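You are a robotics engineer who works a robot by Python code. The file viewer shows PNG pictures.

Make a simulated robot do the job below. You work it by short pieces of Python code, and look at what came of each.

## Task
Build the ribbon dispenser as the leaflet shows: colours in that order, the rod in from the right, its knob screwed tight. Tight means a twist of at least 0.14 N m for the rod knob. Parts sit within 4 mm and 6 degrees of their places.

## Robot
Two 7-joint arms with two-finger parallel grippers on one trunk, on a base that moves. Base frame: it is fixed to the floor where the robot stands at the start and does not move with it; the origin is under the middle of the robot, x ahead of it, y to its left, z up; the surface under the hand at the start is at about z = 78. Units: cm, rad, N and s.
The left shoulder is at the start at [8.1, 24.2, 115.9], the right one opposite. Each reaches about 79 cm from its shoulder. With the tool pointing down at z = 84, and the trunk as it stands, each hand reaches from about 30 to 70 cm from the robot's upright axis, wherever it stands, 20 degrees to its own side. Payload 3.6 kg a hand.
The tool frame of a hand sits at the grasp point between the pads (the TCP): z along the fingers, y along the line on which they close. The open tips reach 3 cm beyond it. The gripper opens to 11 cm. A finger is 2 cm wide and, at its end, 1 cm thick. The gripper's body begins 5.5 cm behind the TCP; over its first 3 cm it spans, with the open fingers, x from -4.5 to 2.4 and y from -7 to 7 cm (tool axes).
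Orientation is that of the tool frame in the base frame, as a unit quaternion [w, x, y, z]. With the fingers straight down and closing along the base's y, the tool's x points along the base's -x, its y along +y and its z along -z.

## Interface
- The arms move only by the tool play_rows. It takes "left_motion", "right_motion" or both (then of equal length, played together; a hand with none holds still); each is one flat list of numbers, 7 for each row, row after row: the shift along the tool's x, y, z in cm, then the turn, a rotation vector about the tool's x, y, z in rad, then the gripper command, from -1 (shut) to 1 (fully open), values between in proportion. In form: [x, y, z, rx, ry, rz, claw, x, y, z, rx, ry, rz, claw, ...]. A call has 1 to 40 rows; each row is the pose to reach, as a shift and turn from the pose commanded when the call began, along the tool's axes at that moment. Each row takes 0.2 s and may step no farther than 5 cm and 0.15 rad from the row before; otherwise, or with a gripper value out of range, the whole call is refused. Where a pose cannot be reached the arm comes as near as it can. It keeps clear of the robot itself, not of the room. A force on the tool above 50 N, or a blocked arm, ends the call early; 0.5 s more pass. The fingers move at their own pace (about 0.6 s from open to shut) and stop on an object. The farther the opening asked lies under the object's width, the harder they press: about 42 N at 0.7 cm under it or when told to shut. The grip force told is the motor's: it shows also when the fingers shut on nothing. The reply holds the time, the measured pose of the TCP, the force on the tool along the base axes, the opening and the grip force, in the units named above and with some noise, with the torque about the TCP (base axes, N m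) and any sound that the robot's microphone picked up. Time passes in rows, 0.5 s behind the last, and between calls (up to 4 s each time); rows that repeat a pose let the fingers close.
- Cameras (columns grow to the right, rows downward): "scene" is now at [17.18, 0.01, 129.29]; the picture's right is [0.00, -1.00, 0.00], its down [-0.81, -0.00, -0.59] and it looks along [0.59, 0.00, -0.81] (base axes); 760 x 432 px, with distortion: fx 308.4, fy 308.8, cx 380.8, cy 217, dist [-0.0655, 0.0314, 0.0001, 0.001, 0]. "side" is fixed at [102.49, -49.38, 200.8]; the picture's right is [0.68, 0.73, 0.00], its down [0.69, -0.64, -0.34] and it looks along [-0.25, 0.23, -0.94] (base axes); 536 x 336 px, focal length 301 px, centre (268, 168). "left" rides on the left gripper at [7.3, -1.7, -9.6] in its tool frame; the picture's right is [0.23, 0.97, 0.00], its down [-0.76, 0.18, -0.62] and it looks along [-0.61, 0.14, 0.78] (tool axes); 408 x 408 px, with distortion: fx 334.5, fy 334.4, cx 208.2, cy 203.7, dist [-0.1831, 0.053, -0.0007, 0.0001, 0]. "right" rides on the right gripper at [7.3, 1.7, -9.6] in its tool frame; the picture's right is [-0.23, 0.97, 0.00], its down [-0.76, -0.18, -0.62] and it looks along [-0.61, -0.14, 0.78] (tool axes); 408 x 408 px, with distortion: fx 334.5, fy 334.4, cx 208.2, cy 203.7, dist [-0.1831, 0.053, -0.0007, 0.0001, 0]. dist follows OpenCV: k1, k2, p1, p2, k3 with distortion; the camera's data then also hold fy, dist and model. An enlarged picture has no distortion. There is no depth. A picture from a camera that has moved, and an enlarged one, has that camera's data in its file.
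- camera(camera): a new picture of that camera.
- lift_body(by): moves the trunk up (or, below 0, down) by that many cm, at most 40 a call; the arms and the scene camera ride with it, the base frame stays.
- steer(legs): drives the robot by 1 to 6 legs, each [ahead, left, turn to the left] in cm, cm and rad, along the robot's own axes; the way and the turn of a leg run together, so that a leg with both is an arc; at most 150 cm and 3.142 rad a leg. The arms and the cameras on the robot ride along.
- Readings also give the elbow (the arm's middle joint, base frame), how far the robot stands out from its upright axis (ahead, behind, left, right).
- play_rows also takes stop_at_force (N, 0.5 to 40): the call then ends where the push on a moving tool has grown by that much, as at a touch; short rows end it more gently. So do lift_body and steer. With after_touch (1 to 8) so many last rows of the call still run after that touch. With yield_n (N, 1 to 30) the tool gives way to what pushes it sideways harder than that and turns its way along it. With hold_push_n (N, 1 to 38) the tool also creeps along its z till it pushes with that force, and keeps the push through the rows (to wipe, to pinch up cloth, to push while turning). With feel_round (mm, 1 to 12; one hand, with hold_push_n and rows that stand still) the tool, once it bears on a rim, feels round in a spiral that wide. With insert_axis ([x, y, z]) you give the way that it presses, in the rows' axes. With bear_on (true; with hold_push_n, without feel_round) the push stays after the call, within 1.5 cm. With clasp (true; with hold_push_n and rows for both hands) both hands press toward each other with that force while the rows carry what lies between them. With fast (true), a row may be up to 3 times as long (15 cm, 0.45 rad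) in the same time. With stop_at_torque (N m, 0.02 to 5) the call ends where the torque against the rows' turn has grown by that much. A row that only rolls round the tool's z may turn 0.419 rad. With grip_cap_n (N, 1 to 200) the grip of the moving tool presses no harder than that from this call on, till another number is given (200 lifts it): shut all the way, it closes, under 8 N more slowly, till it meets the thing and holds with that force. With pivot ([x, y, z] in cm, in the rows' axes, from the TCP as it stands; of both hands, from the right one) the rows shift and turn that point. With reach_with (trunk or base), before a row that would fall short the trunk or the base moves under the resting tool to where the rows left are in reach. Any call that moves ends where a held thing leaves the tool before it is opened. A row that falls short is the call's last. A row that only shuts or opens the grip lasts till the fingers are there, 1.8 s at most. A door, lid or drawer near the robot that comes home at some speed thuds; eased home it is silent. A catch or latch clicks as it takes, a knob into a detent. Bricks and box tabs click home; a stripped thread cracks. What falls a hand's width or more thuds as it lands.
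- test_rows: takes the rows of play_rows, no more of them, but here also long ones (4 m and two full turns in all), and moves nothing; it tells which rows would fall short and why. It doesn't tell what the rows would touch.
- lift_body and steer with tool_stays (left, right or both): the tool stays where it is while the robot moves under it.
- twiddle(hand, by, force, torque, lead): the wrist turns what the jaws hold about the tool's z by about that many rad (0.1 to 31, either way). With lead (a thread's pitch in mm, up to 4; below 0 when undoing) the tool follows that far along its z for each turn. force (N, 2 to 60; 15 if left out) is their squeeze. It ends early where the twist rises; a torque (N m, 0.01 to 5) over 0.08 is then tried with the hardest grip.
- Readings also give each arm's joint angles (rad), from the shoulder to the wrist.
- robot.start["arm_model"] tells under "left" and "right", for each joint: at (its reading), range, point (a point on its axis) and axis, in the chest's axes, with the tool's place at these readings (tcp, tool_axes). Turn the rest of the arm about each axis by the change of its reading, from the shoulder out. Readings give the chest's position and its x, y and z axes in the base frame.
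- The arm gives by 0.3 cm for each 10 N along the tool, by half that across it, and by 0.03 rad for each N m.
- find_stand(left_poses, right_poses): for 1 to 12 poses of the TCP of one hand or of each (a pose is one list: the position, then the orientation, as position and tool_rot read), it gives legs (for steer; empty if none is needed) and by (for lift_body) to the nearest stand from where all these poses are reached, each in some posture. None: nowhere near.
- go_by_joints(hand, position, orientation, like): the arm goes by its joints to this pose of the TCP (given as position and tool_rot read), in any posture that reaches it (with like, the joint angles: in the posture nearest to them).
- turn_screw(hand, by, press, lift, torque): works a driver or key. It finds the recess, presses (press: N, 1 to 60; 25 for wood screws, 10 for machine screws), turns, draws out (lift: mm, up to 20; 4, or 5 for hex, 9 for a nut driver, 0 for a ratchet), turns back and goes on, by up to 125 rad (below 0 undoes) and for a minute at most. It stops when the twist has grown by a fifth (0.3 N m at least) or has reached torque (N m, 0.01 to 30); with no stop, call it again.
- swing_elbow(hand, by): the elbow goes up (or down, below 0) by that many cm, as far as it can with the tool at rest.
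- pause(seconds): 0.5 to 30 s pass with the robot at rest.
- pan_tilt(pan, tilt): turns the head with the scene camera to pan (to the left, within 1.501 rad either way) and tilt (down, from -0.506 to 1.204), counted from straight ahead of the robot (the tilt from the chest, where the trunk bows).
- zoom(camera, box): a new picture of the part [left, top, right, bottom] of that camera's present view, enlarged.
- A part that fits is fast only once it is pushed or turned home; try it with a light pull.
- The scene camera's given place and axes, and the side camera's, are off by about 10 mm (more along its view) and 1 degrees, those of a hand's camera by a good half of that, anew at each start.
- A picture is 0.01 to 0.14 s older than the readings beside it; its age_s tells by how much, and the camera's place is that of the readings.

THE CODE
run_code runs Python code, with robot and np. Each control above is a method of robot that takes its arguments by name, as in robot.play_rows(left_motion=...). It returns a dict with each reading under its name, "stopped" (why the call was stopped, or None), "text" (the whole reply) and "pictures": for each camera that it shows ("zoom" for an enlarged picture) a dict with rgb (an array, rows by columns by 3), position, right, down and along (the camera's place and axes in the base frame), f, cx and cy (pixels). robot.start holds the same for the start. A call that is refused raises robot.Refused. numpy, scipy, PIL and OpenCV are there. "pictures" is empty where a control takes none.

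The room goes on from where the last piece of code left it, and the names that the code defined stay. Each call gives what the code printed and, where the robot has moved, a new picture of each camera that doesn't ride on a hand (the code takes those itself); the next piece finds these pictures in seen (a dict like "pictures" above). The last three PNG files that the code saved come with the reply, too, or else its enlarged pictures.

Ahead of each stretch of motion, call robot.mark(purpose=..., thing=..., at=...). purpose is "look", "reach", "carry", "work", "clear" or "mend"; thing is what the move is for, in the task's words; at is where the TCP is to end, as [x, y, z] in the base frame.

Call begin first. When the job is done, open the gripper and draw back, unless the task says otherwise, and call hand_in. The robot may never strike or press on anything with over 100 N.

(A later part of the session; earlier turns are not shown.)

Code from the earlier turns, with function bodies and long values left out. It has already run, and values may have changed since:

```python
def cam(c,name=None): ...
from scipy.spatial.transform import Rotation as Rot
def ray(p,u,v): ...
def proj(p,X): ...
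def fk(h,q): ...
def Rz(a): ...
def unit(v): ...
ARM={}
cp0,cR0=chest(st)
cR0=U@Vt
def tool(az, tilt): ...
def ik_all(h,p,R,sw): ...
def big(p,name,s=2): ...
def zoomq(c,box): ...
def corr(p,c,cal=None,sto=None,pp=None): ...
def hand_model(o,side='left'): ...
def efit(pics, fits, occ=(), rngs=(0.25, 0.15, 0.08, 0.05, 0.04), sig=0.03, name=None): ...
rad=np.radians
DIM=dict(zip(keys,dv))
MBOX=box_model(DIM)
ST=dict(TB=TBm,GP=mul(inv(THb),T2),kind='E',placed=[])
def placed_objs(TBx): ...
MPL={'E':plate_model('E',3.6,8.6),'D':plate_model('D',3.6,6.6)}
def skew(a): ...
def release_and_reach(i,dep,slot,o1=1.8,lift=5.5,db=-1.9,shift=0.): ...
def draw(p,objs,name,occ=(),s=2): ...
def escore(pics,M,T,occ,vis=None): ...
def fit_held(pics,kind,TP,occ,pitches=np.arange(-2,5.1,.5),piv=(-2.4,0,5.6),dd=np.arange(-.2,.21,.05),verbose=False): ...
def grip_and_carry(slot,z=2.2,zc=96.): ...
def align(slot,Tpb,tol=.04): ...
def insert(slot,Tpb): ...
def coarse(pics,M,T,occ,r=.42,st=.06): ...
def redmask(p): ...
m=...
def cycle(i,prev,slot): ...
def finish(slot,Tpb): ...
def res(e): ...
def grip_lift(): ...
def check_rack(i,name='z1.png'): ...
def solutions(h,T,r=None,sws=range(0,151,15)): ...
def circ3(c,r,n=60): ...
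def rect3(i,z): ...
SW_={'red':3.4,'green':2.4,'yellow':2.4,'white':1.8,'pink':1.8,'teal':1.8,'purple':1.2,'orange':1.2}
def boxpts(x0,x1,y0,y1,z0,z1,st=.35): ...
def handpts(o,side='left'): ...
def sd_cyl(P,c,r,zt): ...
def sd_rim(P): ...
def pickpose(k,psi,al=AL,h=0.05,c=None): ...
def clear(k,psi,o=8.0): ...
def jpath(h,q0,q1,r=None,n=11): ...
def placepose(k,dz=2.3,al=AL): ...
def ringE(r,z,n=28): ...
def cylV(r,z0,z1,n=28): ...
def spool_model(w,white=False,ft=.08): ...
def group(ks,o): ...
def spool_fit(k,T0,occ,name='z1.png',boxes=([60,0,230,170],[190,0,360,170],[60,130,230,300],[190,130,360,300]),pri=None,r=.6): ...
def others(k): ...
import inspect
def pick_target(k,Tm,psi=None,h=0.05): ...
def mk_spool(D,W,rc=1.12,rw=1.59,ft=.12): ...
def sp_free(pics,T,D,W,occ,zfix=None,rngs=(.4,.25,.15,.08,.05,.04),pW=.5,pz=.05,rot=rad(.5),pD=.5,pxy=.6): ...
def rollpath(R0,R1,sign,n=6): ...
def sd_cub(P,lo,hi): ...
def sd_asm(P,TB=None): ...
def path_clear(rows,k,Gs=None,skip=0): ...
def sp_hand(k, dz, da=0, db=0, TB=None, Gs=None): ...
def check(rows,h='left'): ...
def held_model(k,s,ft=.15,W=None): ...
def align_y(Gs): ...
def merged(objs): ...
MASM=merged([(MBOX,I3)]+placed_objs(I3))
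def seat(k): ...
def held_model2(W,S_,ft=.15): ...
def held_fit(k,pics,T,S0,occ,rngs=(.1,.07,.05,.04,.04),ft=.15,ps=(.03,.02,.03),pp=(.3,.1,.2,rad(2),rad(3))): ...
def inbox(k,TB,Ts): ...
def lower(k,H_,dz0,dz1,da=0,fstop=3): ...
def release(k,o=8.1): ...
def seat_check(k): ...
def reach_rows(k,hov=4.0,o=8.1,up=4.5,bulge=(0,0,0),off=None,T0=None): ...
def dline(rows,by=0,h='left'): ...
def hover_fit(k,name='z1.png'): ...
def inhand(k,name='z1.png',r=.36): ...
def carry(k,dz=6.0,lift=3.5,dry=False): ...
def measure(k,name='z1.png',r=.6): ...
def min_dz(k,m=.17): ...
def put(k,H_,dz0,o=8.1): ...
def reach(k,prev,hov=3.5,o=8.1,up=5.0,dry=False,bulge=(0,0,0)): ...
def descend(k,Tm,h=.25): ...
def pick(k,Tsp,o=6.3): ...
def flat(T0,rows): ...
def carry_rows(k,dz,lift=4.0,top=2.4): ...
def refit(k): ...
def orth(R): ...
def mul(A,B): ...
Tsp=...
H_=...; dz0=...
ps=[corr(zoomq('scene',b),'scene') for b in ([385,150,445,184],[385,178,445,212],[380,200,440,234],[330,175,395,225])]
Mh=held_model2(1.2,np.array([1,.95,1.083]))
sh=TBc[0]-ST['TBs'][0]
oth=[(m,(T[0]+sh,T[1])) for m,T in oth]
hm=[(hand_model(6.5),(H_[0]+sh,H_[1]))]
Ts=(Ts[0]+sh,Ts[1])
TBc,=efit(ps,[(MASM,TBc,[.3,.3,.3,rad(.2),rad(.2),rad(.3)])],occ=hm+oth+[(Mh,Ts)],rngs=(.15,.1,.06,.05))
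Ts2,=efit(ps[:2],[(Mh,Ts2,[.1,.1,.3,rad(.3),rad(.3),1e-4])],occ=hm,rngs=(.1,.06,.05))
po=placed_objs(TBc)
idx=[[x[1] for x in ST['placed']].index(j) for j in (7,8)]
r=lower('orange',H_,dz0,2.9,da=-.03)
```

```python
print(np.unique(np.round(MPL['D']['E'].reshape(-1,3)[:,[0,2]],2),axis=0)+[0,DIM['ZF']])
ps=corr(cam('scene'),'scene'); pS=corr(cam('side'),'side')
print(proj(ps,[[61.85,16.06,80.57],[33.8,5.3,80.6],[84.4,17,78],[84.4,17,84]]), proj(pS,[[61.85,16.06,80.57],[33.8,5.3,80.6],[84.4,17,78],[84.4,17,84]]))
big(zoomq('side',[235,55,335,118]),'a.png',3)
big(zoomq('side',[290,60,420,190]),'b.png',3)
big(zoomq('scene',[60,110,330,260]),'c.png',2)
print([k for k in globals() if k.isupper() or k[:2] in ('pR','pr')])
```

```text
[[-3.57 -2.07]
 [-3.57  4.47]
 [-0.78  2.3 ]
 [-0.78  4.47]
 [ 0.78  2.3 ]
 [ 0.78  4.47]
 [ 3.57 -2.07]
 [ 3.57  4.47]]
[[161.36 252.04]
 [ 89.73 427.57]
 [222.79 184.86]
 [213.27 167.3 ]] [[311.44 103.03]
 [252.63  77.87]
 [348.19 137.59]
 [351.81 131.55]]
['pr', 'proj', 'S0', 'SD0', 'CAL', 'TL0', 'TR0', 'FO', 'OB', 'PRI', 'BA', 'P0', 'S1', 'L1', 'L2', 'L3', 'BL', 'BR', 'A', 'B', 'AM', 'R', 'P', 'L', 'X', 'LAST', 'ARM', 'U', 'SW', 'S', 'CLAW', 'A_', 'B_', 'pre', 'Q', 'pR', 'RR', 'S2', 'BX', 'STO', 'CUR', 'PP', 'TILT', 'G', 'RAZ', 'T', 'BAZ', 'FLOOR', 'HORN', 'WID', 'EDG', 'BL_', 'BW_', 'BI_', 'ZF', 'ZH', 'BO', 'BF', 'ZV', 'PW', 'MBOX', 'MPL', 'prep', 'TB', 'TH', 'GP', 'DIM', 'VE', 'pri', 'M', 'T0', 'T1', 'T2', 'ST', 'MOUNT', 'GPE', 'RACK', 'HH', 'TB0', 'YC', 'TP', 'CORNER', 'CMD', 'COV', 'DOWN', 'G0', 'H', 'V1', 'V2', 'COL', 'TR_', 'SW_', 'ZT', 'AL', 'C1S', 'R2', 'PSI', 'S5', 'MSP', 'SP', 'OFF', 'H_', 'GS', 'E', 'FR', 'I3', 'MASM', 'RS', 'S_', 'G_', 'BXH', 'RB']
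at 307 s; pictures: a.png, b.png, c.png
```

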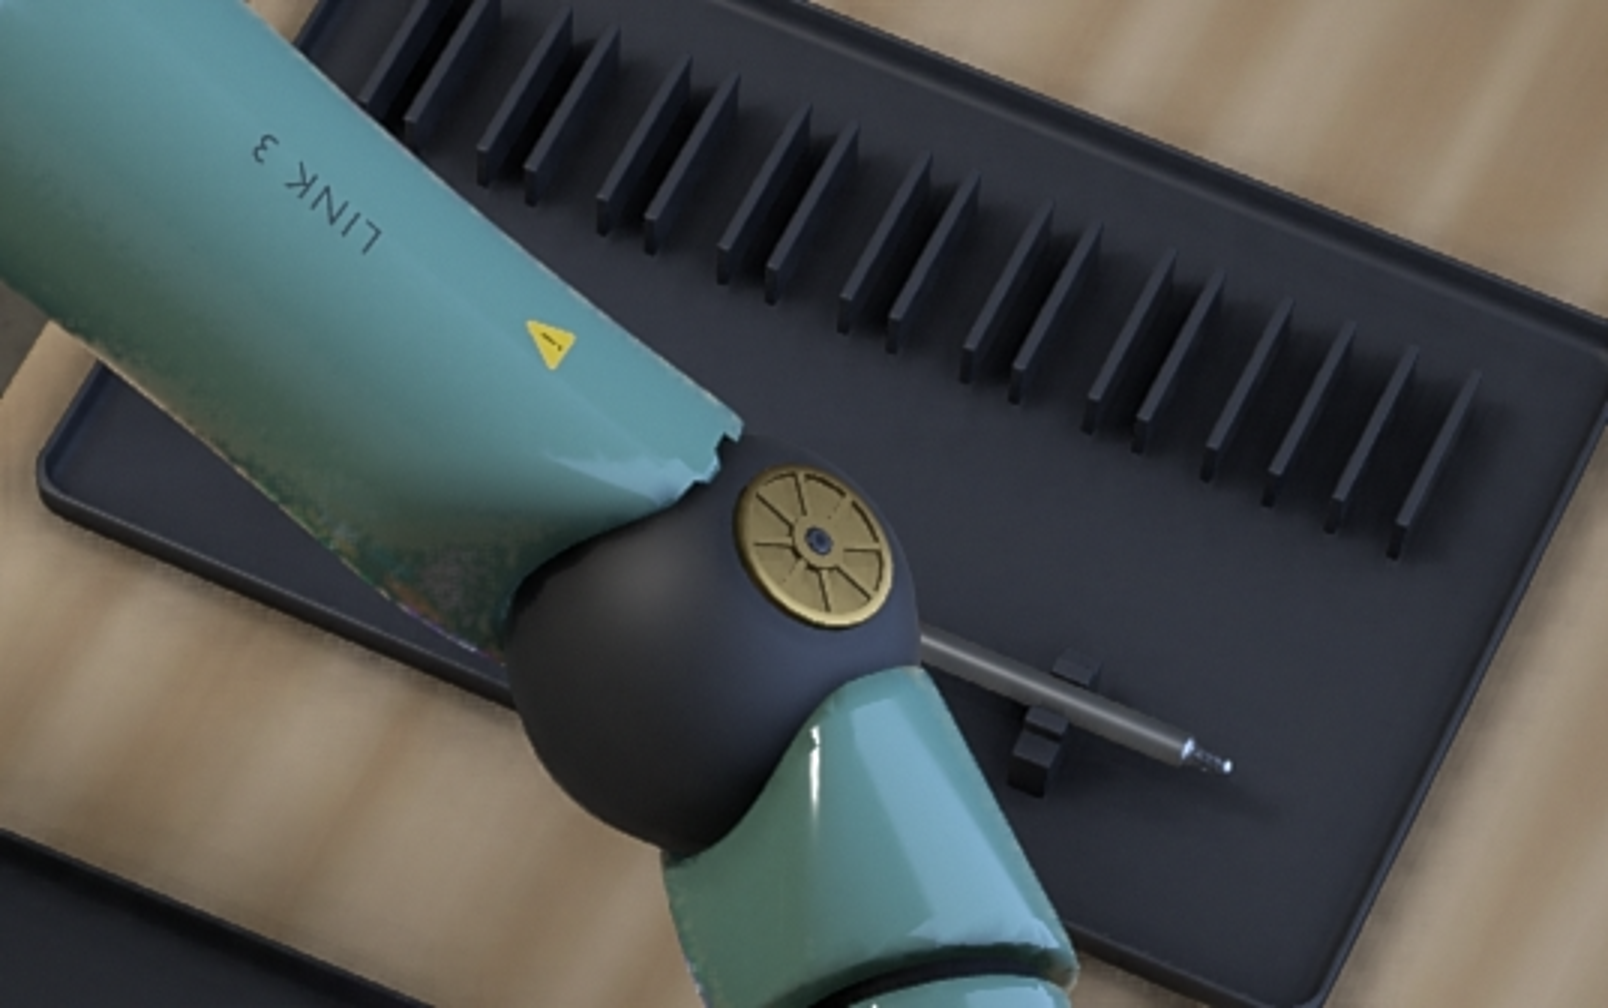

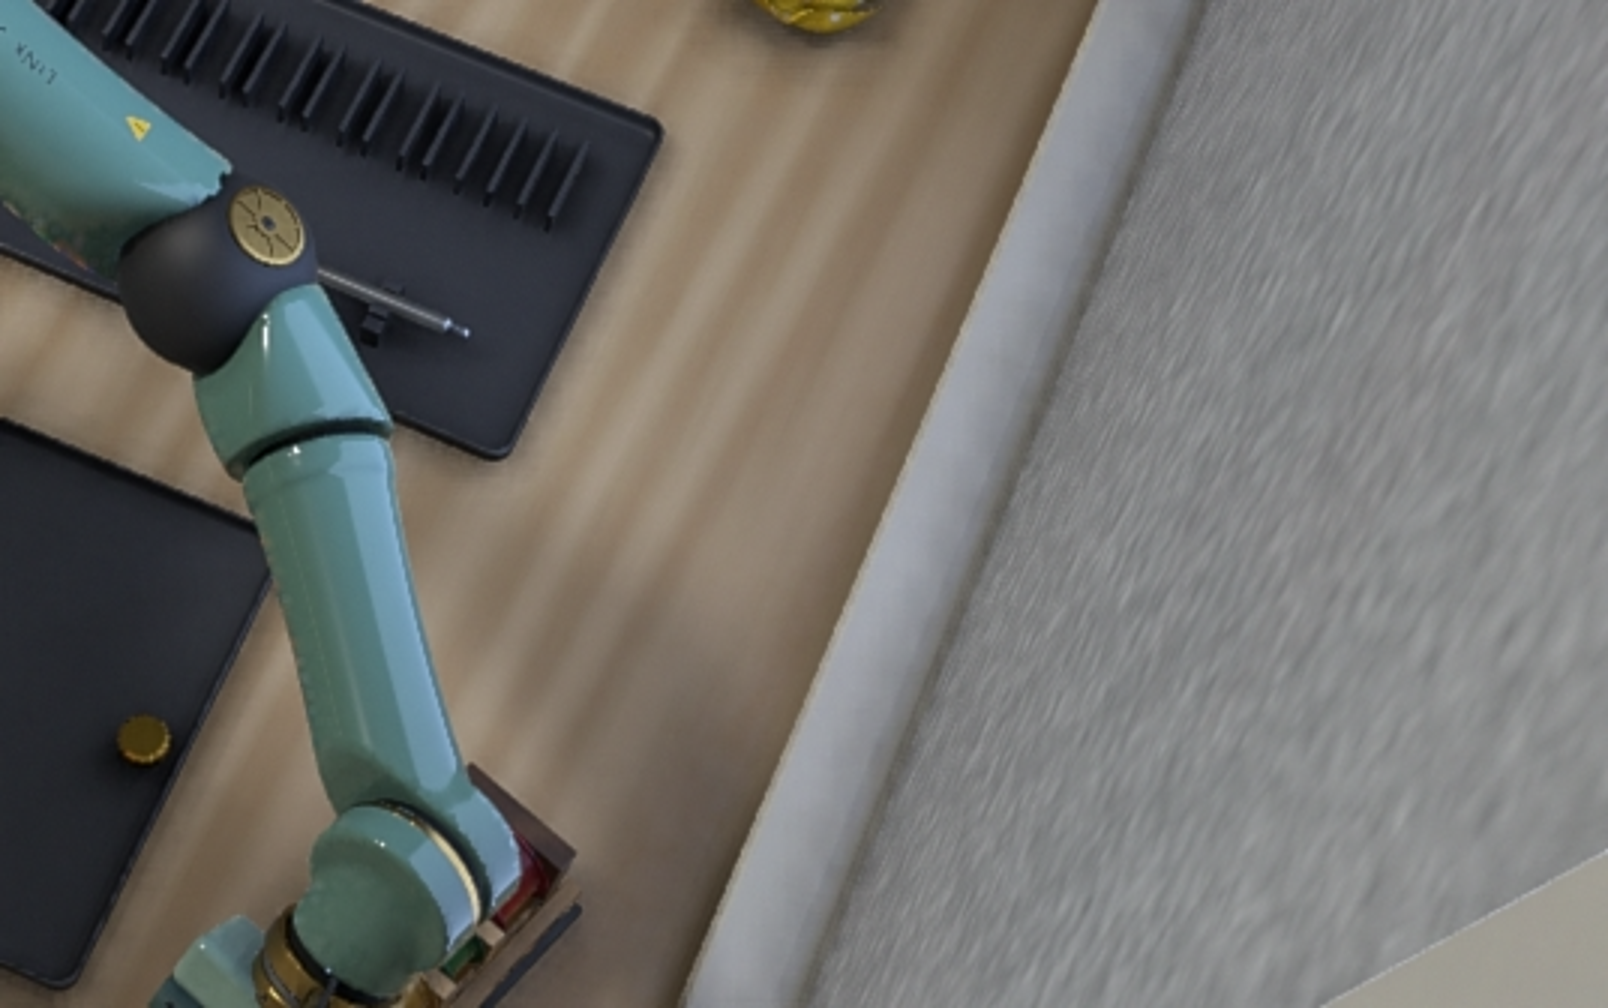

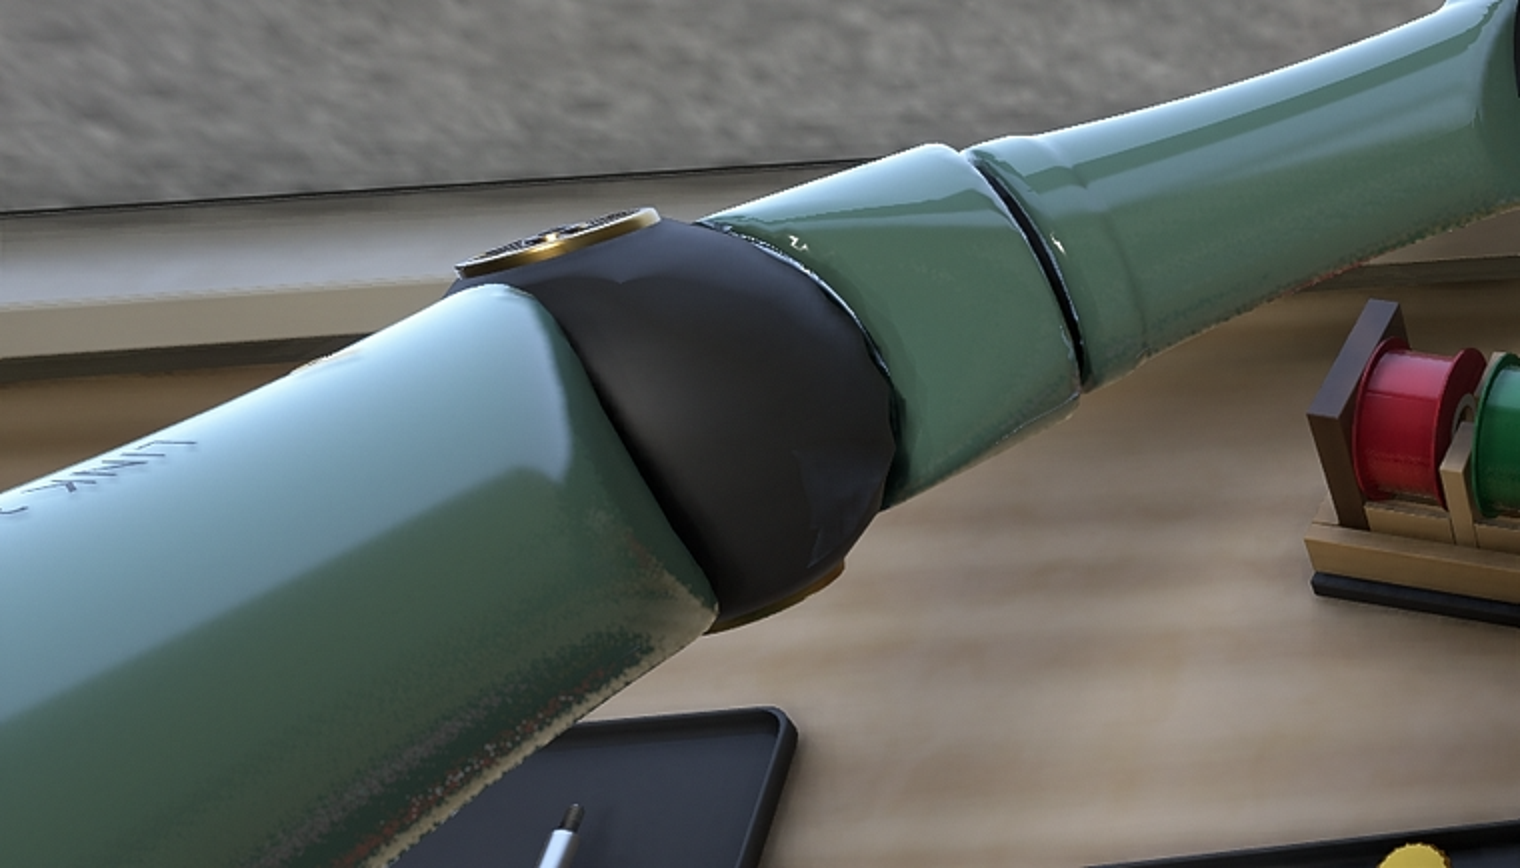

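```python
pt=corr(zoomq('scene',[140,242,180,272]),'scene'); big(pt,'a.png',2)
zs=corr(zoomq('side',[290,60,420,190]),'side'); zc=corr(zoomq('scene',[60,110,330,260]),'scene')
def plane_of(p,uv1,uv2,s):
    o,d1=ray(p,np.array(uv1)/s) if isinstance(ray(p,np.array(uv1)/s),tuple) else (p['position'],ray(p,np.array(uv1)/s))
    d2=ray(p,np.array(uv2)/s); d2=d2[1] if isinstance(d2,tuple) else d2
    n=unit(np.cross(d1,d2)); return n,n@np.array(p['position'])
def line_at(A,B,y):
    M=np.array([A[0],B[0],[0,1,0]]); return np.linalg.solve(M,[A[1],B[1],y])
A=plane_of(zs,(1100,0),(680,1000),3)
for nm,uv in (('top front',((0,308),(440,283))),('low front',((0,358),(370,333)))):
    B=plane_of(zc,*uv,2); print(nm,[np.round(line_at(A,B,y),1) for y in (0,17,30)], [round(line_at(A,B,y)[:2]@[.927,.375],1) for y in (0,17,30)])
print(ARM['left'].keys()); m=ARM['left']; print(m['S'],m['E'],m['W'],m['tcp'],np.linalg.norm(m['W']-m['tcp']),m['rng'],ARM['right']['rng']); print(cp0,cR0)
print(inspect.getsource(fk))
```

```text
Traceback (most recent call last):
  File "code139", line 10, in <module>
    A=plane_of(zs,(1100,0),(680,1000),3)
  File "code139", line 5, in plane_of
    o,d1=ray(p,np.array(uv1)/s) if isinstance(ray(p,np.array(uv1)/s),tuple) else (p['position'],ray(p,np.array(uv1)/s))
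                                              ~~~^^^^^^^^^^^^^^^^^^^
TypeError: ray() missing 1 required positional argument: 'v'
at 307 s; pictures: a.png
```

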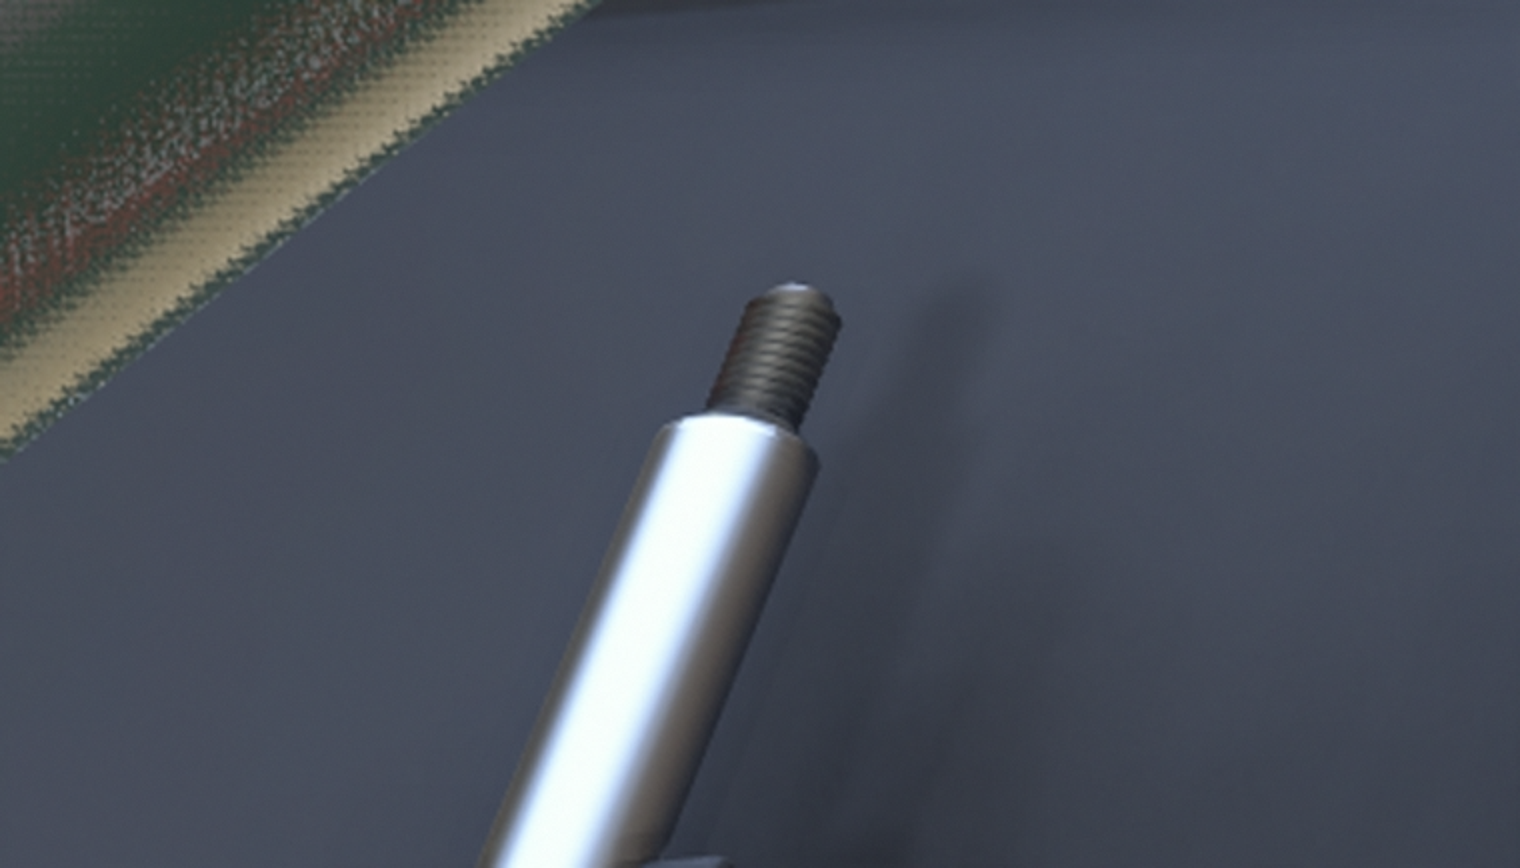

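```python
def rdir(p,uv):
    d=ray(p,*uv); return np.array(d[1] if isinstance(d,tuple) else d)
def plane_of(p,uv1,uv2,s):
    n=unit(np.cross(rdir(p,np.array(uv1)/s),rdir(p,np.array(uv2)/s))); return n,n@np.array(p['position'])
A=plane_of(zs,(1100,0),(680,1000),3)
for nm,uv in (('top front',((0,308),(440,283))),('low front',((0,358),(370,333)))):
    B=plane_of(zc,*uv,2); print(nm,[np.round(line_at(A,B,y),1) for y in (0,17,30)], [round(line_at(A,B,y)[:2]@[.927,.375],1) for y in (0,17,30)])
print(ARM['left'].keys()); m=ARM['left']; print(m['S'],m['E'],m['W'],m['tcp'],np.linalg.norm(m['W']-m['tcp']),m['rng'],ARM['right']['rng']); print(cp0,cR0)
big(zoomq('scene',[300,80,430,200]),'a.png',2); big(zoomq('side',[285,140,345,215]),'b.png',3)
```

```text
top front [array([95.7,  0. , 84.8]), array([88.9, 17. , 85.1]), array([83.8, 30. , 85.4])] [np.float64(88.7), np.float64(88.8), np.float64(88.9)]
low front [array([96. ,  0. , 82.5]), array([89.2, 17. , 82.7]), array([84.1, 30. , 82.8])] [np.float64(89.0), np.float64(89.1), np.float64(89.2)]
dict_keys(['A', 'P', 'at', 'rng', 'tcp', 'Rt', 'S', 'E', 'W'])
[ 1.93 24.17  0.02] [22.66 45.47  9.95] [33.76 19.38 15.77] [37.01 19.37 -2.95] 19.000026315771247 [[-1.15  2.97]
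 [-0.4   2.57]
 [-2.57  2.57]
 [ 0.03  2.51]
 [-2.86  2.86]
 [-2.86  2.86]
 [-3.    3.  ]] [[-1.15  2.97]
 [-0.4   2.57]
 [-2.57  2.57]
 [ 0.03  2.51]
 [-2.86  2.86]
 [-2.86  2.86]
 [-3.    3.  ]]
[  6.23  -0.02 116.06] [[ 0.99  0.    0.17]
 [ 0.    1.    0.  ]
 [-0.17  0.    0.99]]
at 307 s; pictures: a.png, b.png
```

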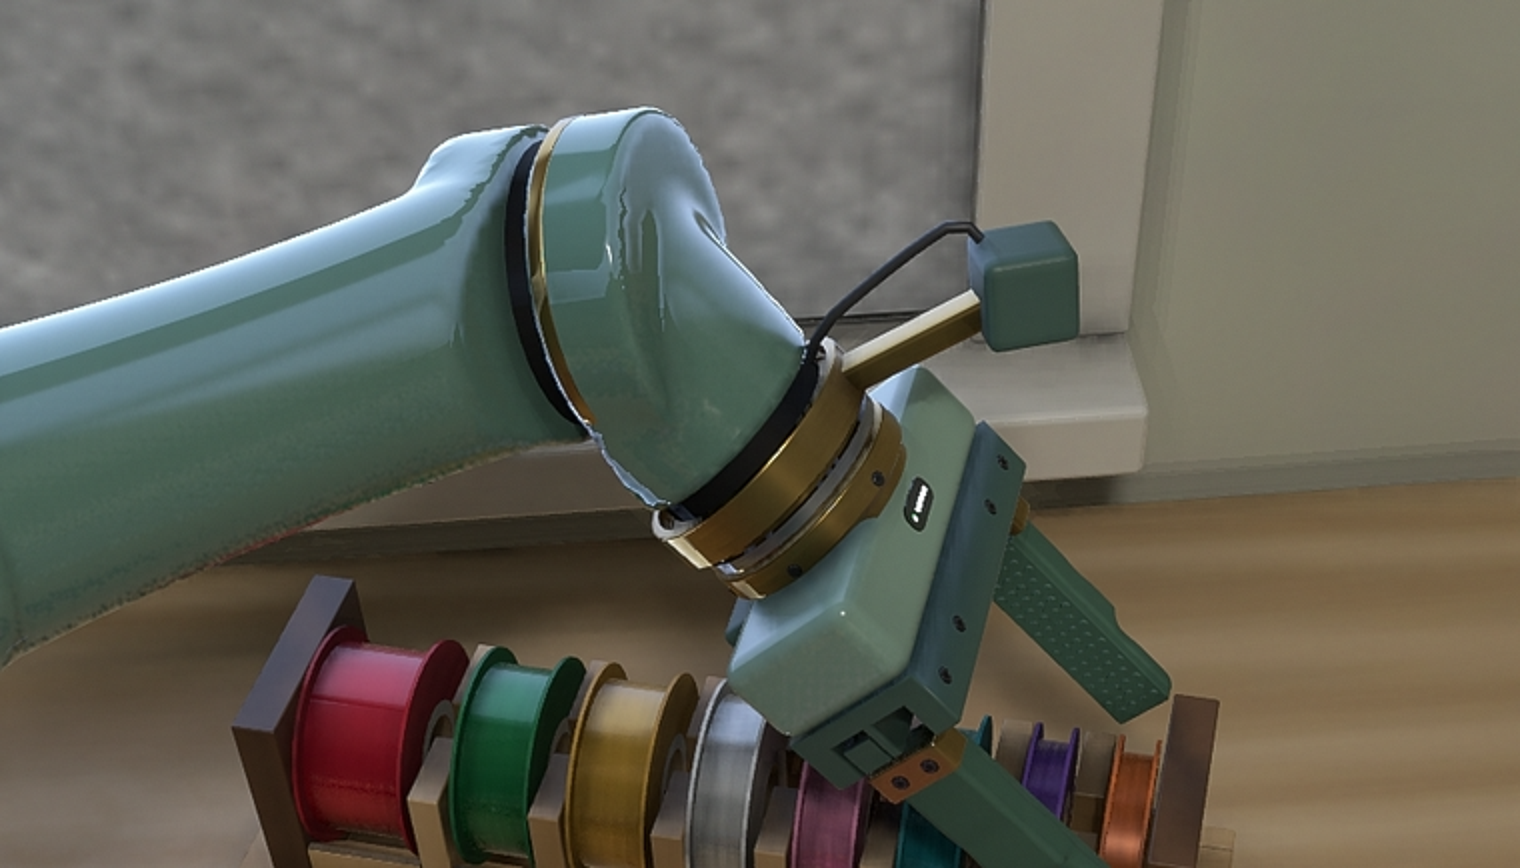

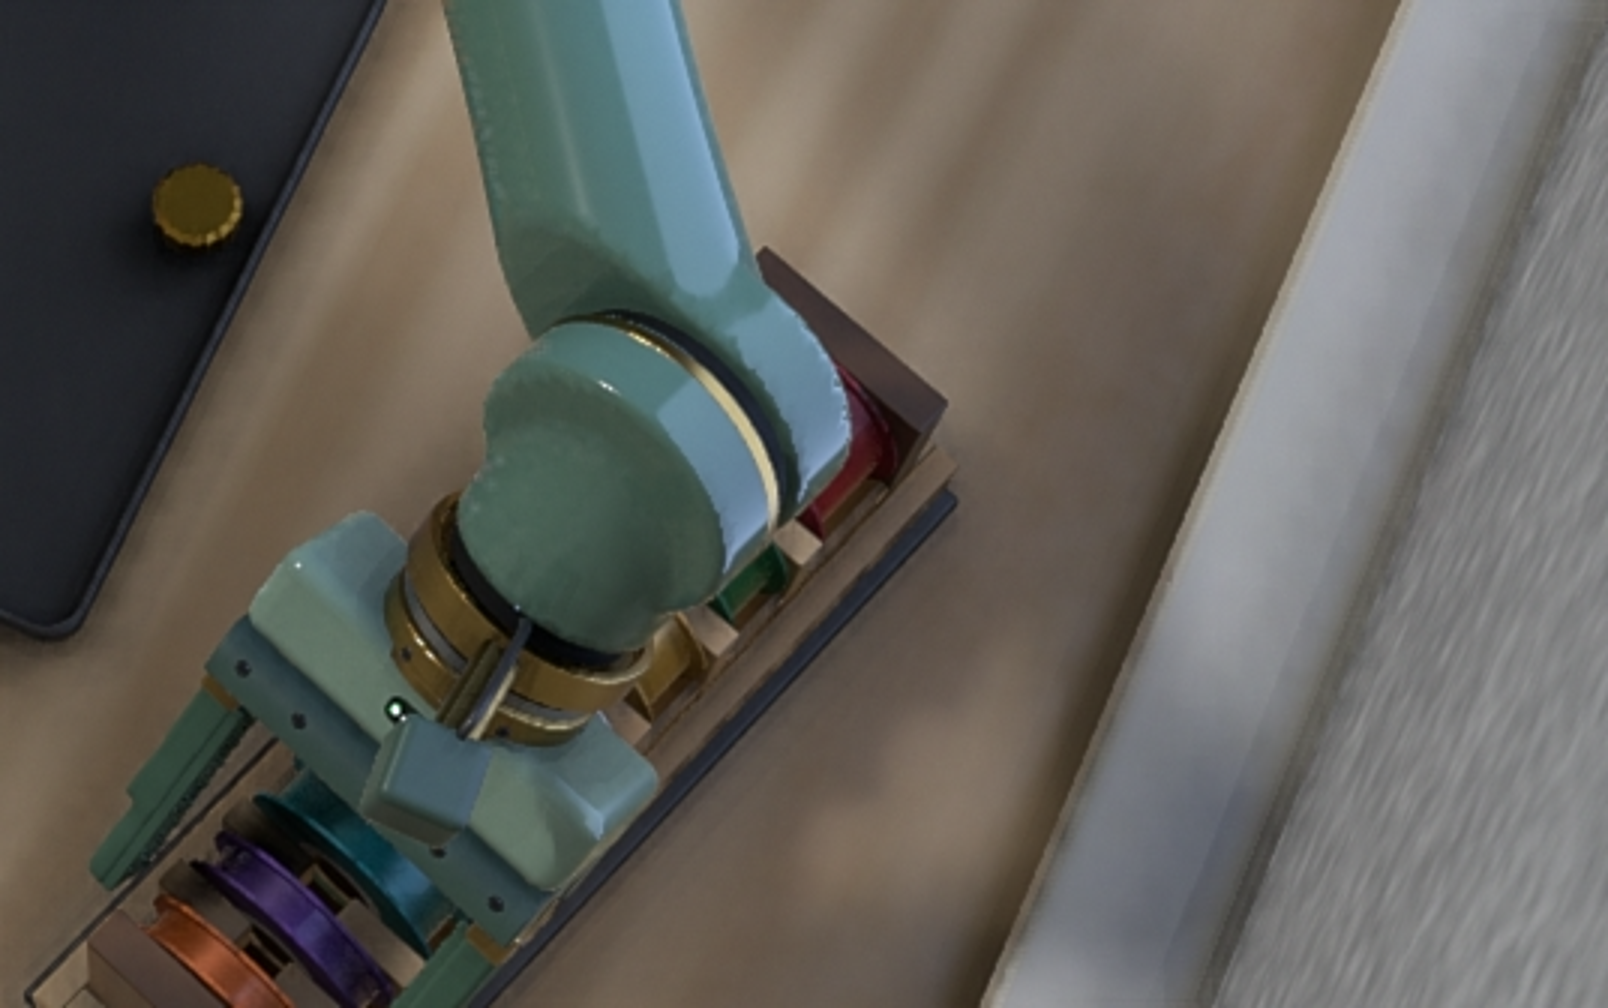

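```python
def tochest(stand,p,R,by=0):
    z=116.1+by; Q=Rz(stand[2]); pit=rad(10.2-.52*(z-115.53)); c=np.array([stand[0],stand[1],z])+Q@[6.37-.31*(z-115.53),0,0]; M=Q@Rot.from_rotvec([0,pit,0]).as_matrix()
    return M.T@(np.array(p)-c),M.T@R,c,M
TBW=(np.array([86.6,-19.95,80.82]),Rz(rad(3.58)))
def Ry(a): return Rot.from_rotvec([0,rad(a),0]).as_matrix()
def Rx(a): return Rot.from_rotvec([rad(a),0,0]).as_matrix()
def rodhand(a,cam,t1,roll,off=1.85,TB=None):
    # hand over the rod at box a; cam=+1 camera toward the tip (+a), -1 toward the head; t1>0 wrist toward the tip; roll>0 wrist toward the robot
    TB=TB or TBW; R=Ry(-roll)@Rx(-t1)@tool(90*cam,0); return mul(TB,(np.array([0,a,3.1])-R[:,2]*off,R))
def knobhand(a=17.75,yaw=2.5,roll=0,pit=0,TB=None):
    TB=TB or TBW; R=Rz(rad(yaw))@Rx(pit)@tool(-90,90)@Rz(rad(roll)); return mul(TB,(np.array([0,a-2.2,3.1])-R[:,2]*2.2,R))
LEAF=np.array([np.array([52.7,-54,78])*(1-s)*(1-t)+np.array([67,-93,78])*(1-s)*t+np.array([66,-49,103])*s*(1-t)+np.array([81,-89,103])*s*t for s in np.linspace(0,1,15) for t in np.linspace(0,1,22)])
def segd(A,B,P):
    t=np.clip((P-A)@(B-A)/((B-A)@(B-A)),0,1); return np.linalg.norm(P-A-t[:,None]*(B-A),axis=1).min()
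def arm_eval(h,stand,T,by,sws=(0,30,60,90,120),br=None):
    pc,Rc,c,M=tochest(stand,*T,by); out=[]
    for sw in sws:
        s=[x for x in ik_all(h,pc,Rc,rad(sw)) if br is None or np.sign(x[0][5])==br]
        if not s: continue
        q,m_,E,W,d=max(s,key=lambda x:x[1]); E=c+M@E; W=c+M@W; S=c+M@ARM[h]['S']
        out.append((sw,m_,d,min(segd(S,E,LEAF)-5.8,segd(E,W,LEAF)-4.5),q,E))
    return out
def rep(n,h,stand,T,by,br=None):
    o=arm_eval(h,stand,T,by,br=br); print('  %-8s'%n,'unreachable' if not o else 'd%.1f '%o[0][2]+' '.join('[%d m%.2f c%.0f]'%(x[0],x[1],x[3]) for x in o))
print(np.round(knobhand()[0]-19*knobhand()[1][:,2],1))
for st_ in ((26,-30,-30),(24.5,-26,-28),(23,-22,-25),(23,-22,-35)):
  for by in (0,4.3):
    S3=(st_[0],st_[1],rad(st_[2])); print(st_,by,'n.p %.1f'%(st_[0]*.927+st_[1]*.375))
    rep('B0','left',S3,rodhand(-35,-1,15,30),by); rep('C0','left',S3,rodhand(-29,-1,0,30),by); rep('E','left',S3,knobhand(),by); rep('R45','right',S3,rodhand(-16,1,0,45),by)
```

```text
[83.4 16.7 83.9]
(26, -30, -30) 0 n.p 12.9
  B0       d51.8 [0 m-0.47 c6] [30 m-0.05 c7] [60 m0.40 c7] [90 m0.37 c7] [120 m0.19 c7]
  C0       d51.0 [0 m-0.46 c6] [30 m-0.05 c7] [60 m0.40 c7] [90 m0.51 c7] [120 m0.38 c7]
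  E        d58.0 [0 m-0.08 c38] [30 m0.71 c38] [60 m0.57 c38] [90 m0.21 c38] [120 m0.30 c38]
  R45      d57.6 [0 m-0.49 c5] [30 m-0.27 c3] [60 m-0.13 c1] [90 m-0.04 c1] [120 m-0.03 c1]
(26, -30, -30) 4.3 n.p 12.9
  B0       d54.4 [0 m-0.53 c6] [30 m-0.09 c7] [60 m0.37 c7] [90 m0.28 c7] [120 m0.10 c7]
  C0       d53.5 [0 m-0.52 c6] [30 m-0.09 c6] [60 m0.37 c7] [90 m0.42 c7] [120 m0.28 c7]
  E        unreachable
  R45      d59.9 [0 m-0.43 c5] [30 m-0.33 c4] [60 m-0.24 c4] [90 m-0.18 c4] [120 m-0.17 c4]
(24.5, -26, -28) 0 n.p 13.0
  B0       d56.5 [0 m-0.51 c5] [30 m-0.05 c6] [60 m0.40 c7] [90 m0.31 c7] [120 m0.04 c7]
  C0       d55.7 [0 m-0.49 c5] [30 m-0.04 c6] [60 m0.42 c7] [90 m0.33 c7] [120 m0.23 c7]
  E        d57.2 [0 m-0.26 c42] [30 m0.47 c43] [60 m0.55 c43] [90 m0.32 c43] [120 m0.44 c43]
  R45      d57.1 [0 m-0.48 c6] [30 m-0.15 c4] [60 m-0.00 c2] [90 m0.08 c1] [120 m0.09 c2]
(24.5, -26, -28) 4.3 n.p 13.0
  B0       d59.0 [0 m-0.55 c5] [30 m-0.11 c5] [60 m0.29 c6] [90 m0.34 c6] [120 m-0.04 c6]
  C0       d58.1 [0 m-0.57 c5] [30 m-0.10 c6] [60 m0.34 c6] [90 m0.23 c6] [120 m0.10 c6]
  E        unreachable
  R45      d59.5 [0 m-0.44 c6] [30 m-0.22 c5] [60 m-0.10 c4] [90 m-0.04 c4] [120 m-0.03 c4]
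(23, -22, -25) 0 n.p 13.1
  B0       unreachable
  C0       unreachable
  E        d57.1 [0 m-0.36 c47] [30 m0.27 c48] [60 m0.57 c48] [90 m0.38 c48] [120 m0.53 c48]
  R45      d56.5 [0 m-0.48 c6] [30 m-0.04 c4] [60 m0.15 c2] [90 m0.23 c2] [120 m0.22 c2]
(23, -22, -25) 4.3 n.p 13.1
  B0       unreachable
  C0       unreachable
  E        unreachable
  R45      d58.9 [0 m-0.50 c6] [30 m-0.17 c5] [60 m0.05 c4] [90 m0.12 c4] [120 m0.12 c4]
(23, -22, -35) 0 n.p 13.1
  B0       d57.4 [0 m-0.54 c5] [30 m-0.06 c6] [60 m0.42 c7] [90 m0.33 c7] [120 m0.03 c7]
  C0       d56.6 [0 m-0.52 c5] [30 m-0.06 c6] [60 m0.42 c7] [90 m0.31 c7] [120 m0.22 c7]
  E        d56.2 [0 m-0.25 c44] [30 m0.63 c44] [60 m0.52 c44] [90 m0.37 c44] [120 m0.51 c44]
  R45      unreachable
(23, -22, -35) 4.3 n.p 13.1
  B0       d59.9 [0 m-0.53 c5] [30 m-0.11 c5] [60 m0.31 c5] [90 m0.34 c5] [120 m0.01 c5]
  C0       d59.0 [0 m-0.56 c5] [30 m-0.10 c6] [60 m0.38 c6] [90 m0.27 c6] [120 m0.07 c6]
  E        d59.2 [0 m0.13 c46] [30 m0.53 c46] [60 m0.53 c46] [90 m0.18 c46] [120 m0.25 c46]
  R45      unreachable
at 307 s; pictures: none, as the robot has not moved
```

```python
for st_ in ((26,-30,-28),(24.5,-26,-25),(24.5,-26,-20),(23,-22,-20),(23,-22,-15),(21,-18,-15)):
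  for by in (-3,0):
    S3=(st_[0],st_[1],rad(st_[2])); print(st_,by,'n.p %.1f'%(st_[0]*.927+st_[1]*.375))
    rep('B0','left',S3,rodhand(-35,-1,15,30),by); rep('C0','left',S3,rodhand(-29,-1,0,30),by); rep('E','left',S3,knobhand(),by)
    for t1,ro in ((0,60),(15,45),(15,60)): rep('R%d/%d'%(t1,ro),'right',S3,rodhand(-16.0-t1/18,1,t1,ro),by)
o=arm_eval('right',(24.5,-26,rad(-25)),rodhand(-16.8,1,15,60),0)
for x in o: print(x[0],np.round(x[4],2),x[5].round())
```

```text
(26, -30, -28) -3 n.p 12.9
  B0       d51.1 [0 m-0.42 c6] [30 m-0.02 c7] [60 m0.43 c7] [90 m0.38 c7] [120 m0.22 c7]
  C0       d50.3 [0 m-0.41 c6] [30 m-0.01 c7] [60 m0.43 c7] [90 m0.53 c7] [120 m0.43 c7]
  E        d56.1 [0 m-0.41 c37] [30 m0.40 c37] [60 m0.55 c37] [90 m0.34 c37] [120 m0.47 c37]
  R0/60    d53.7 [0 m-0.43 c5] [30 m-0.18 c2] [60 m0.01 c-0] [90 m0.07 c-1] [120 m0.00 c-1]
  R15/45   d57.5 [0 m-0.50 c8] [30 m-0.32 c6] [60 m-0.18 c3] [90 m-0.10 c2] [120 m-0.10 c3]
  R15/60   d55.9 [0 m-0.52 c9] [30 m-0.31 c6] [60 m-0.13 c3] [90 m-0.03 c2] [120 m-0.01 c2]
(26, -30, -28) 0 n.p 12.9
  B0       d52.7 [0 m-0.47 c6] [30 m-0.05 c7] [60 m0.40 c7] [90 m0.33 c7] [120 m0.16 c7]
  C0       d51.8 [0 m-0.46 c6] [30 m-0.04 c7] [60 m0.40 c7] [90 m0.48 c7] [120 m0.35 c7]
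  E        d58.1 [0 m-0.13 c38] [30 m0.65 c38] [60 m0.58 c38] [90 m0.22 c38] [120 m0.31 c38]
  R0/60    d55.4 [0 m-0.48 c5] [30 m-0.22 c3] [60 m-0.03 c1] [90 m0.08 c0] [120 m-0.01 c1]
  R15/45   d58.9 [0 m-0.57 c8] [30 m-0.36 c6] [60 m-0.24 c5] [90 m-0.16 c4] [120 m-0.15 c5]
  R15/60   d57.5 [0 m-0.57 c9] [30 m-0.34 c6] [60 m-0.18 c5] [90 m-0.08 c4] [120 m-0.05 c4]
(24.5, -26, -25) -3 n.p 13.0
  B0       d56.3 [0 m-0.46 c5] [30 m-0.01 c6] [60 m0.35 c7] [90 m0.31 c7] [120 m0.05 c7]
  C0       d55.5 [0 m-0.44 c5] [30 m0.00 c6] [60 m0.38 c7] [90 m0.34 c7] [120 m0.25 c7]
  E        d55.4 [0 m-0.34 c42] [30 m0.13 c42] [60 m0.55 c42] [90 m0.42 c42] [120 m0.59 c42]
  R0/60    d52.7 [0 m-0.36 c6] [30 m-0.04 c3] [60 m0.16 c0] [90 m0.04 c-1] [120 m0.06 c0]
  R15/45   d56.2 [0 m-0.38 c9] [30 m-0.17 c6] [60 m-0.01 c3] [90 m-0.06 c2] [120 m0.05 c3]
  R15/60   d54.5 [0 m-0.40 c9] [30 m-0.16 c6] [60 m0.03 c3] [90 m0.14 c2] [120 m0.15 c3]
(24.5, -26, -25) 0 n.p 13.0
  B0       d57.8 [0 m-0.52 c5] [30 m-0.05 c6] [60 m0.29 c6] [90 m0.35 c6] [120 m-0.03 c6]
  C0       d57.0 [0 m-0.50 c5] [30 m-0.04 c6] [60 m0.33 c6] [90 m0.26 c7] [120 m0.16 c6]
  E        d57.5 [0 m-0.30 c44] [30 m0.37 c44] [60 m0.56 c44] [90 m0.32 c44] [120 m0.44 c44]
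  R0/60    d54.4 [0 m-0.48 c6] [30 m-0.07 c3] [60 m0.12 c1] [90 m0.05 c0] [120 m0.05 c1]
  R15/45   d57.7 [0 m-0.51 c9] [30 m-0.20 c7] [60 m-0.06 c5] [90 m-0.02 c4] [120 m0.03 c5]
  R15/60   d56.2 [0 m-0.52 c9] [30 m-0.19 c7] [60 m-0.01 c5] [90 m0.09 c4] [120 m0.11 c4]
(24.5, -26, -20) -3 n.p 13.0
  B0       d58.5 [0 m-0.49 c5] [30 m-0.02 c5] [60 m0.17 c6] [90 m0.22 c6] [120 m-0.07 c6]
  C0       d57.7 [0 m-0.46 c5] [30 m0.00 c6] [60 m0.21 c6] [90 m0.22 c6] [120 m0.12 c6]
  E        d56.0 [0 m-0.34 c44] [30 m0.08 c44] [60 m0.57 c44] [90 m0.43 c44] [120 m0.59 c44]
  R0/60    d50.7 [0 m-0.36 c6] [30 m0.00 c2] [60 m0.28 c-1] [90 m0.11 c-2] [120 m0.00 c-1]
  R15/45   d54.2 [0 m-0.34 c9] [30 m-0.06 c6] [60 m0.13 c2] [90 m-0.02 c1] [120 m-0.02 c1]
  R15/60   d52.6 [0 m-0.36 c9] [30 m-0.06 c5] [60 m0.15 c2] [90 m0.25 c0] [120 m0.24 c1]
(24.5, -26, -20) 0 n.p 13.0
  B0       d60.0 [0 m-0.55 c4] [30 m-0.10 c5] [60 m0.06 c5] [90 m0.10 c5] [120 m0.03 c5]
  C0       d59.1 [0 m-0.55 c5] [30 m-0.07 c5] [60 m0.14 c6] [90 m0.19 c6] [120 m0.02 c6]
  E        d58.1 [0 m-0.33 c45] [30 m0.28 c46] [60 m0.60 c46] [90 m0.32 c46] [120 m0.43 c46]
  R0/60    d52.5 [0 m-0.45 c6] [30 m-0.06 c3] [60 m0.25 c0] [90 m0.13 c-1] [120 m0.00 c0]
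  R15/45   d55.7 [0 m-0.45 c9] [30 m-0.09 c7] [60 m0.08 c3] [90 m-0.06 c2] [120 m0.00 c3]
  R15/60   d54.4 [0 m-0.48 c9] [30 m-0.09 c6] [60 m0.11 c3] [90 m0.23 c2] [120 m0.23 c3]
(23, -22, -20) -3 n.p 13.1
  B0       unreachable
  C0       unreachable
  E        d55.6 [0 m-0.32 c48] [30 m0.03 c49] [60 m0.58 c49] [90 m0.47 c49] [120 m0.66 c49]
  R0/60    d51.0 [0 m-0.40 c6] [30 m-0.02 c3] [60 m0.37 c0] [90 m0.03 c-1] [120 m0.10 c0]
  R15/45   d54.3 [0 m-0.37 c10] [30 m0.02 c7] [60 m0.20 c3] [90 m-0.09 c2] [120 m0.06 c3]
  R15/60   d52.6 [0 m-0.39 c10] [30 m-0.01 c6] [60 m0.24 c3] [90 m0.18 c2] [120 m0.19 c3]
(23, -22, -20) 0 n.p 13.1
  B0       unreachable
  C0       unreachable
  E        d57.8 [0 m-0.38 c49] [30 m0.20 c50] [60 m0.60 c50] [90 m0.37 c50] [120 m0.51 c50]
  R0/60    d52.9 [0 m-0.48 c6] [30 m-0.07 c3] [60 m0.33 c1] [90 m0.04 c1] [120 m0.10 c1]
  R15/45   d55.8 [0 m-0.47 c10] [30 m-0.04 c7] [60 m0.16 c5] [90 m-0.07 c3] [120 m0.09 c4]
  R15/60   d54.4 [0 m-0.49 c10] [30 m-0.08 c7] [60 m0.20 c4] [90 m0.18 c3] [120 m0.18 c4]
(23, -22, -15) -3 n.p 13.1
  B0       unreachable
  C0       unreachable
  E        d56.6 [0 m-0.35 c50] [30 m0.02 c51] [60 m0.61 c51] [90 m0.46 c51] [120 m0.64 c51]
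  R0/60    d49.0 [0 m-0.40 c6] [30 m-0.03 c2] [60 m0.37 c-1] [90 m0.09 c-2] [120 m0.05 c-1]
  R15/45   d52.2 [0 m-0.37 c10] [30 m0.02 c7] [60 m0.24 c2] [90 m-0.02 c0] [120 m-0.01 c1]
  R15/60   d50.6 [0 m-0.39 c10] [30 m-0.02 c6] [60 m0.36 c2] [90 m0.25 c0] [120 m0.24 c1]
(23, -22, -15) 0 n.p 13.1
  B0       unreachable
  C0       unreachable
  E        d58.8 [0 m-0.39 c50] [30 m0.17 c51] [60 m0.60 c52] [90 m0.35 c52] [120 m0.46 c52]
  R0/60    d50.9 [0 m-0.47 c6] [30 m-0.08 c3] [60 m0.33 c0] [90 m0.10 c-0] [120 m0.05 c0]
  R15/45   d53.8 [0 m-0.45 c10] [30 m-0.03 c7] [60 m0.24 c4] [90 m-0.05 c2] [120 m0.02 c3]
  R15/60   d52.5 [0 m-0.47 c10] [30 m-0.07 c6] [60 m0.32 c3] [90 m0.25 c2] [120 m0.23 c3]
(21, -18, -15) -3 n.p 12.7
  B0       unreachable
  C0       unreachable
  E        d57.1 [0 m-0.36 c53] [30 m0.01 c55] [60 m0.65 c55] [90 m0.48 c55] [120 m0.66 c55]
  R0/60    d50.1 [0 m-0.45 c7] [30 m-0.05 c3] [60 m0.37 c1] [90 m-0.02 c0] [120 m0.18 c1]
  R15/45   d53.0 [0 m-0.41 c11] [30 m-0.00 c7] [60 m0.27 c4] [90 m-0.09 c2] [120 m0.10 c3]
  R15/60   d51.3 [0 m-0.43 c11] [30 m-0.04 c7] [60 m0.37 c4] [90 m0.15 c2] [120 m0.16 c4]
(21, -18, -15) 0 n.p 12.7
  B0       unreachable
  C0       unreachable
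  E        d59.4 [0 m-0.40 c53] [30 m0.14 c54] [60 m0.50 c55] [90 m0.36 c55] [120 m0.46 c55]
  R0/60    d52.1 [0 m-0.50 c7] [30 m-0.09 c4] [60 m0.35 c2] [90 m-0.00 c1] [120 m0.18 c2]
  R15/45   d54.7 [0 m-0.48 c11] [30 m-0.05 c8] [60 m0.29 c5] [90 m-0.08 c4] [120 m0.14 c5]
  R15/60   d53.3 [0 m-0.50 c11] [30 m-0.08 c7] [60 m0.34 c5] [90 m0.15 c4] [120 m0.16 c5]
0 [ 1.81 -0.81 -3.09  0.93  1.29 -0.69 -2.25] [ 51. -40. 114.]
30 [ 1.74 -0.59 -2.67  0.93  1.06 -0.93 -2.4 ] [ 52. -45. 113.]
60 [ 1.58 -0.42 -2.27  0.93  0.81 -1.1  -2.59] [ 52. -49. 109.]
90 [ 1.37 -0.31 -1.87  0.93  0.53 -1.21 -2.83] [ 51. -52. 104.]
120 [ 1.13 -0.29 -1.46  0.93  2.68  1.22 -0.64] [ 48. -51.  99.]
at 307 s; pictures: none, as the robot has not moved
```

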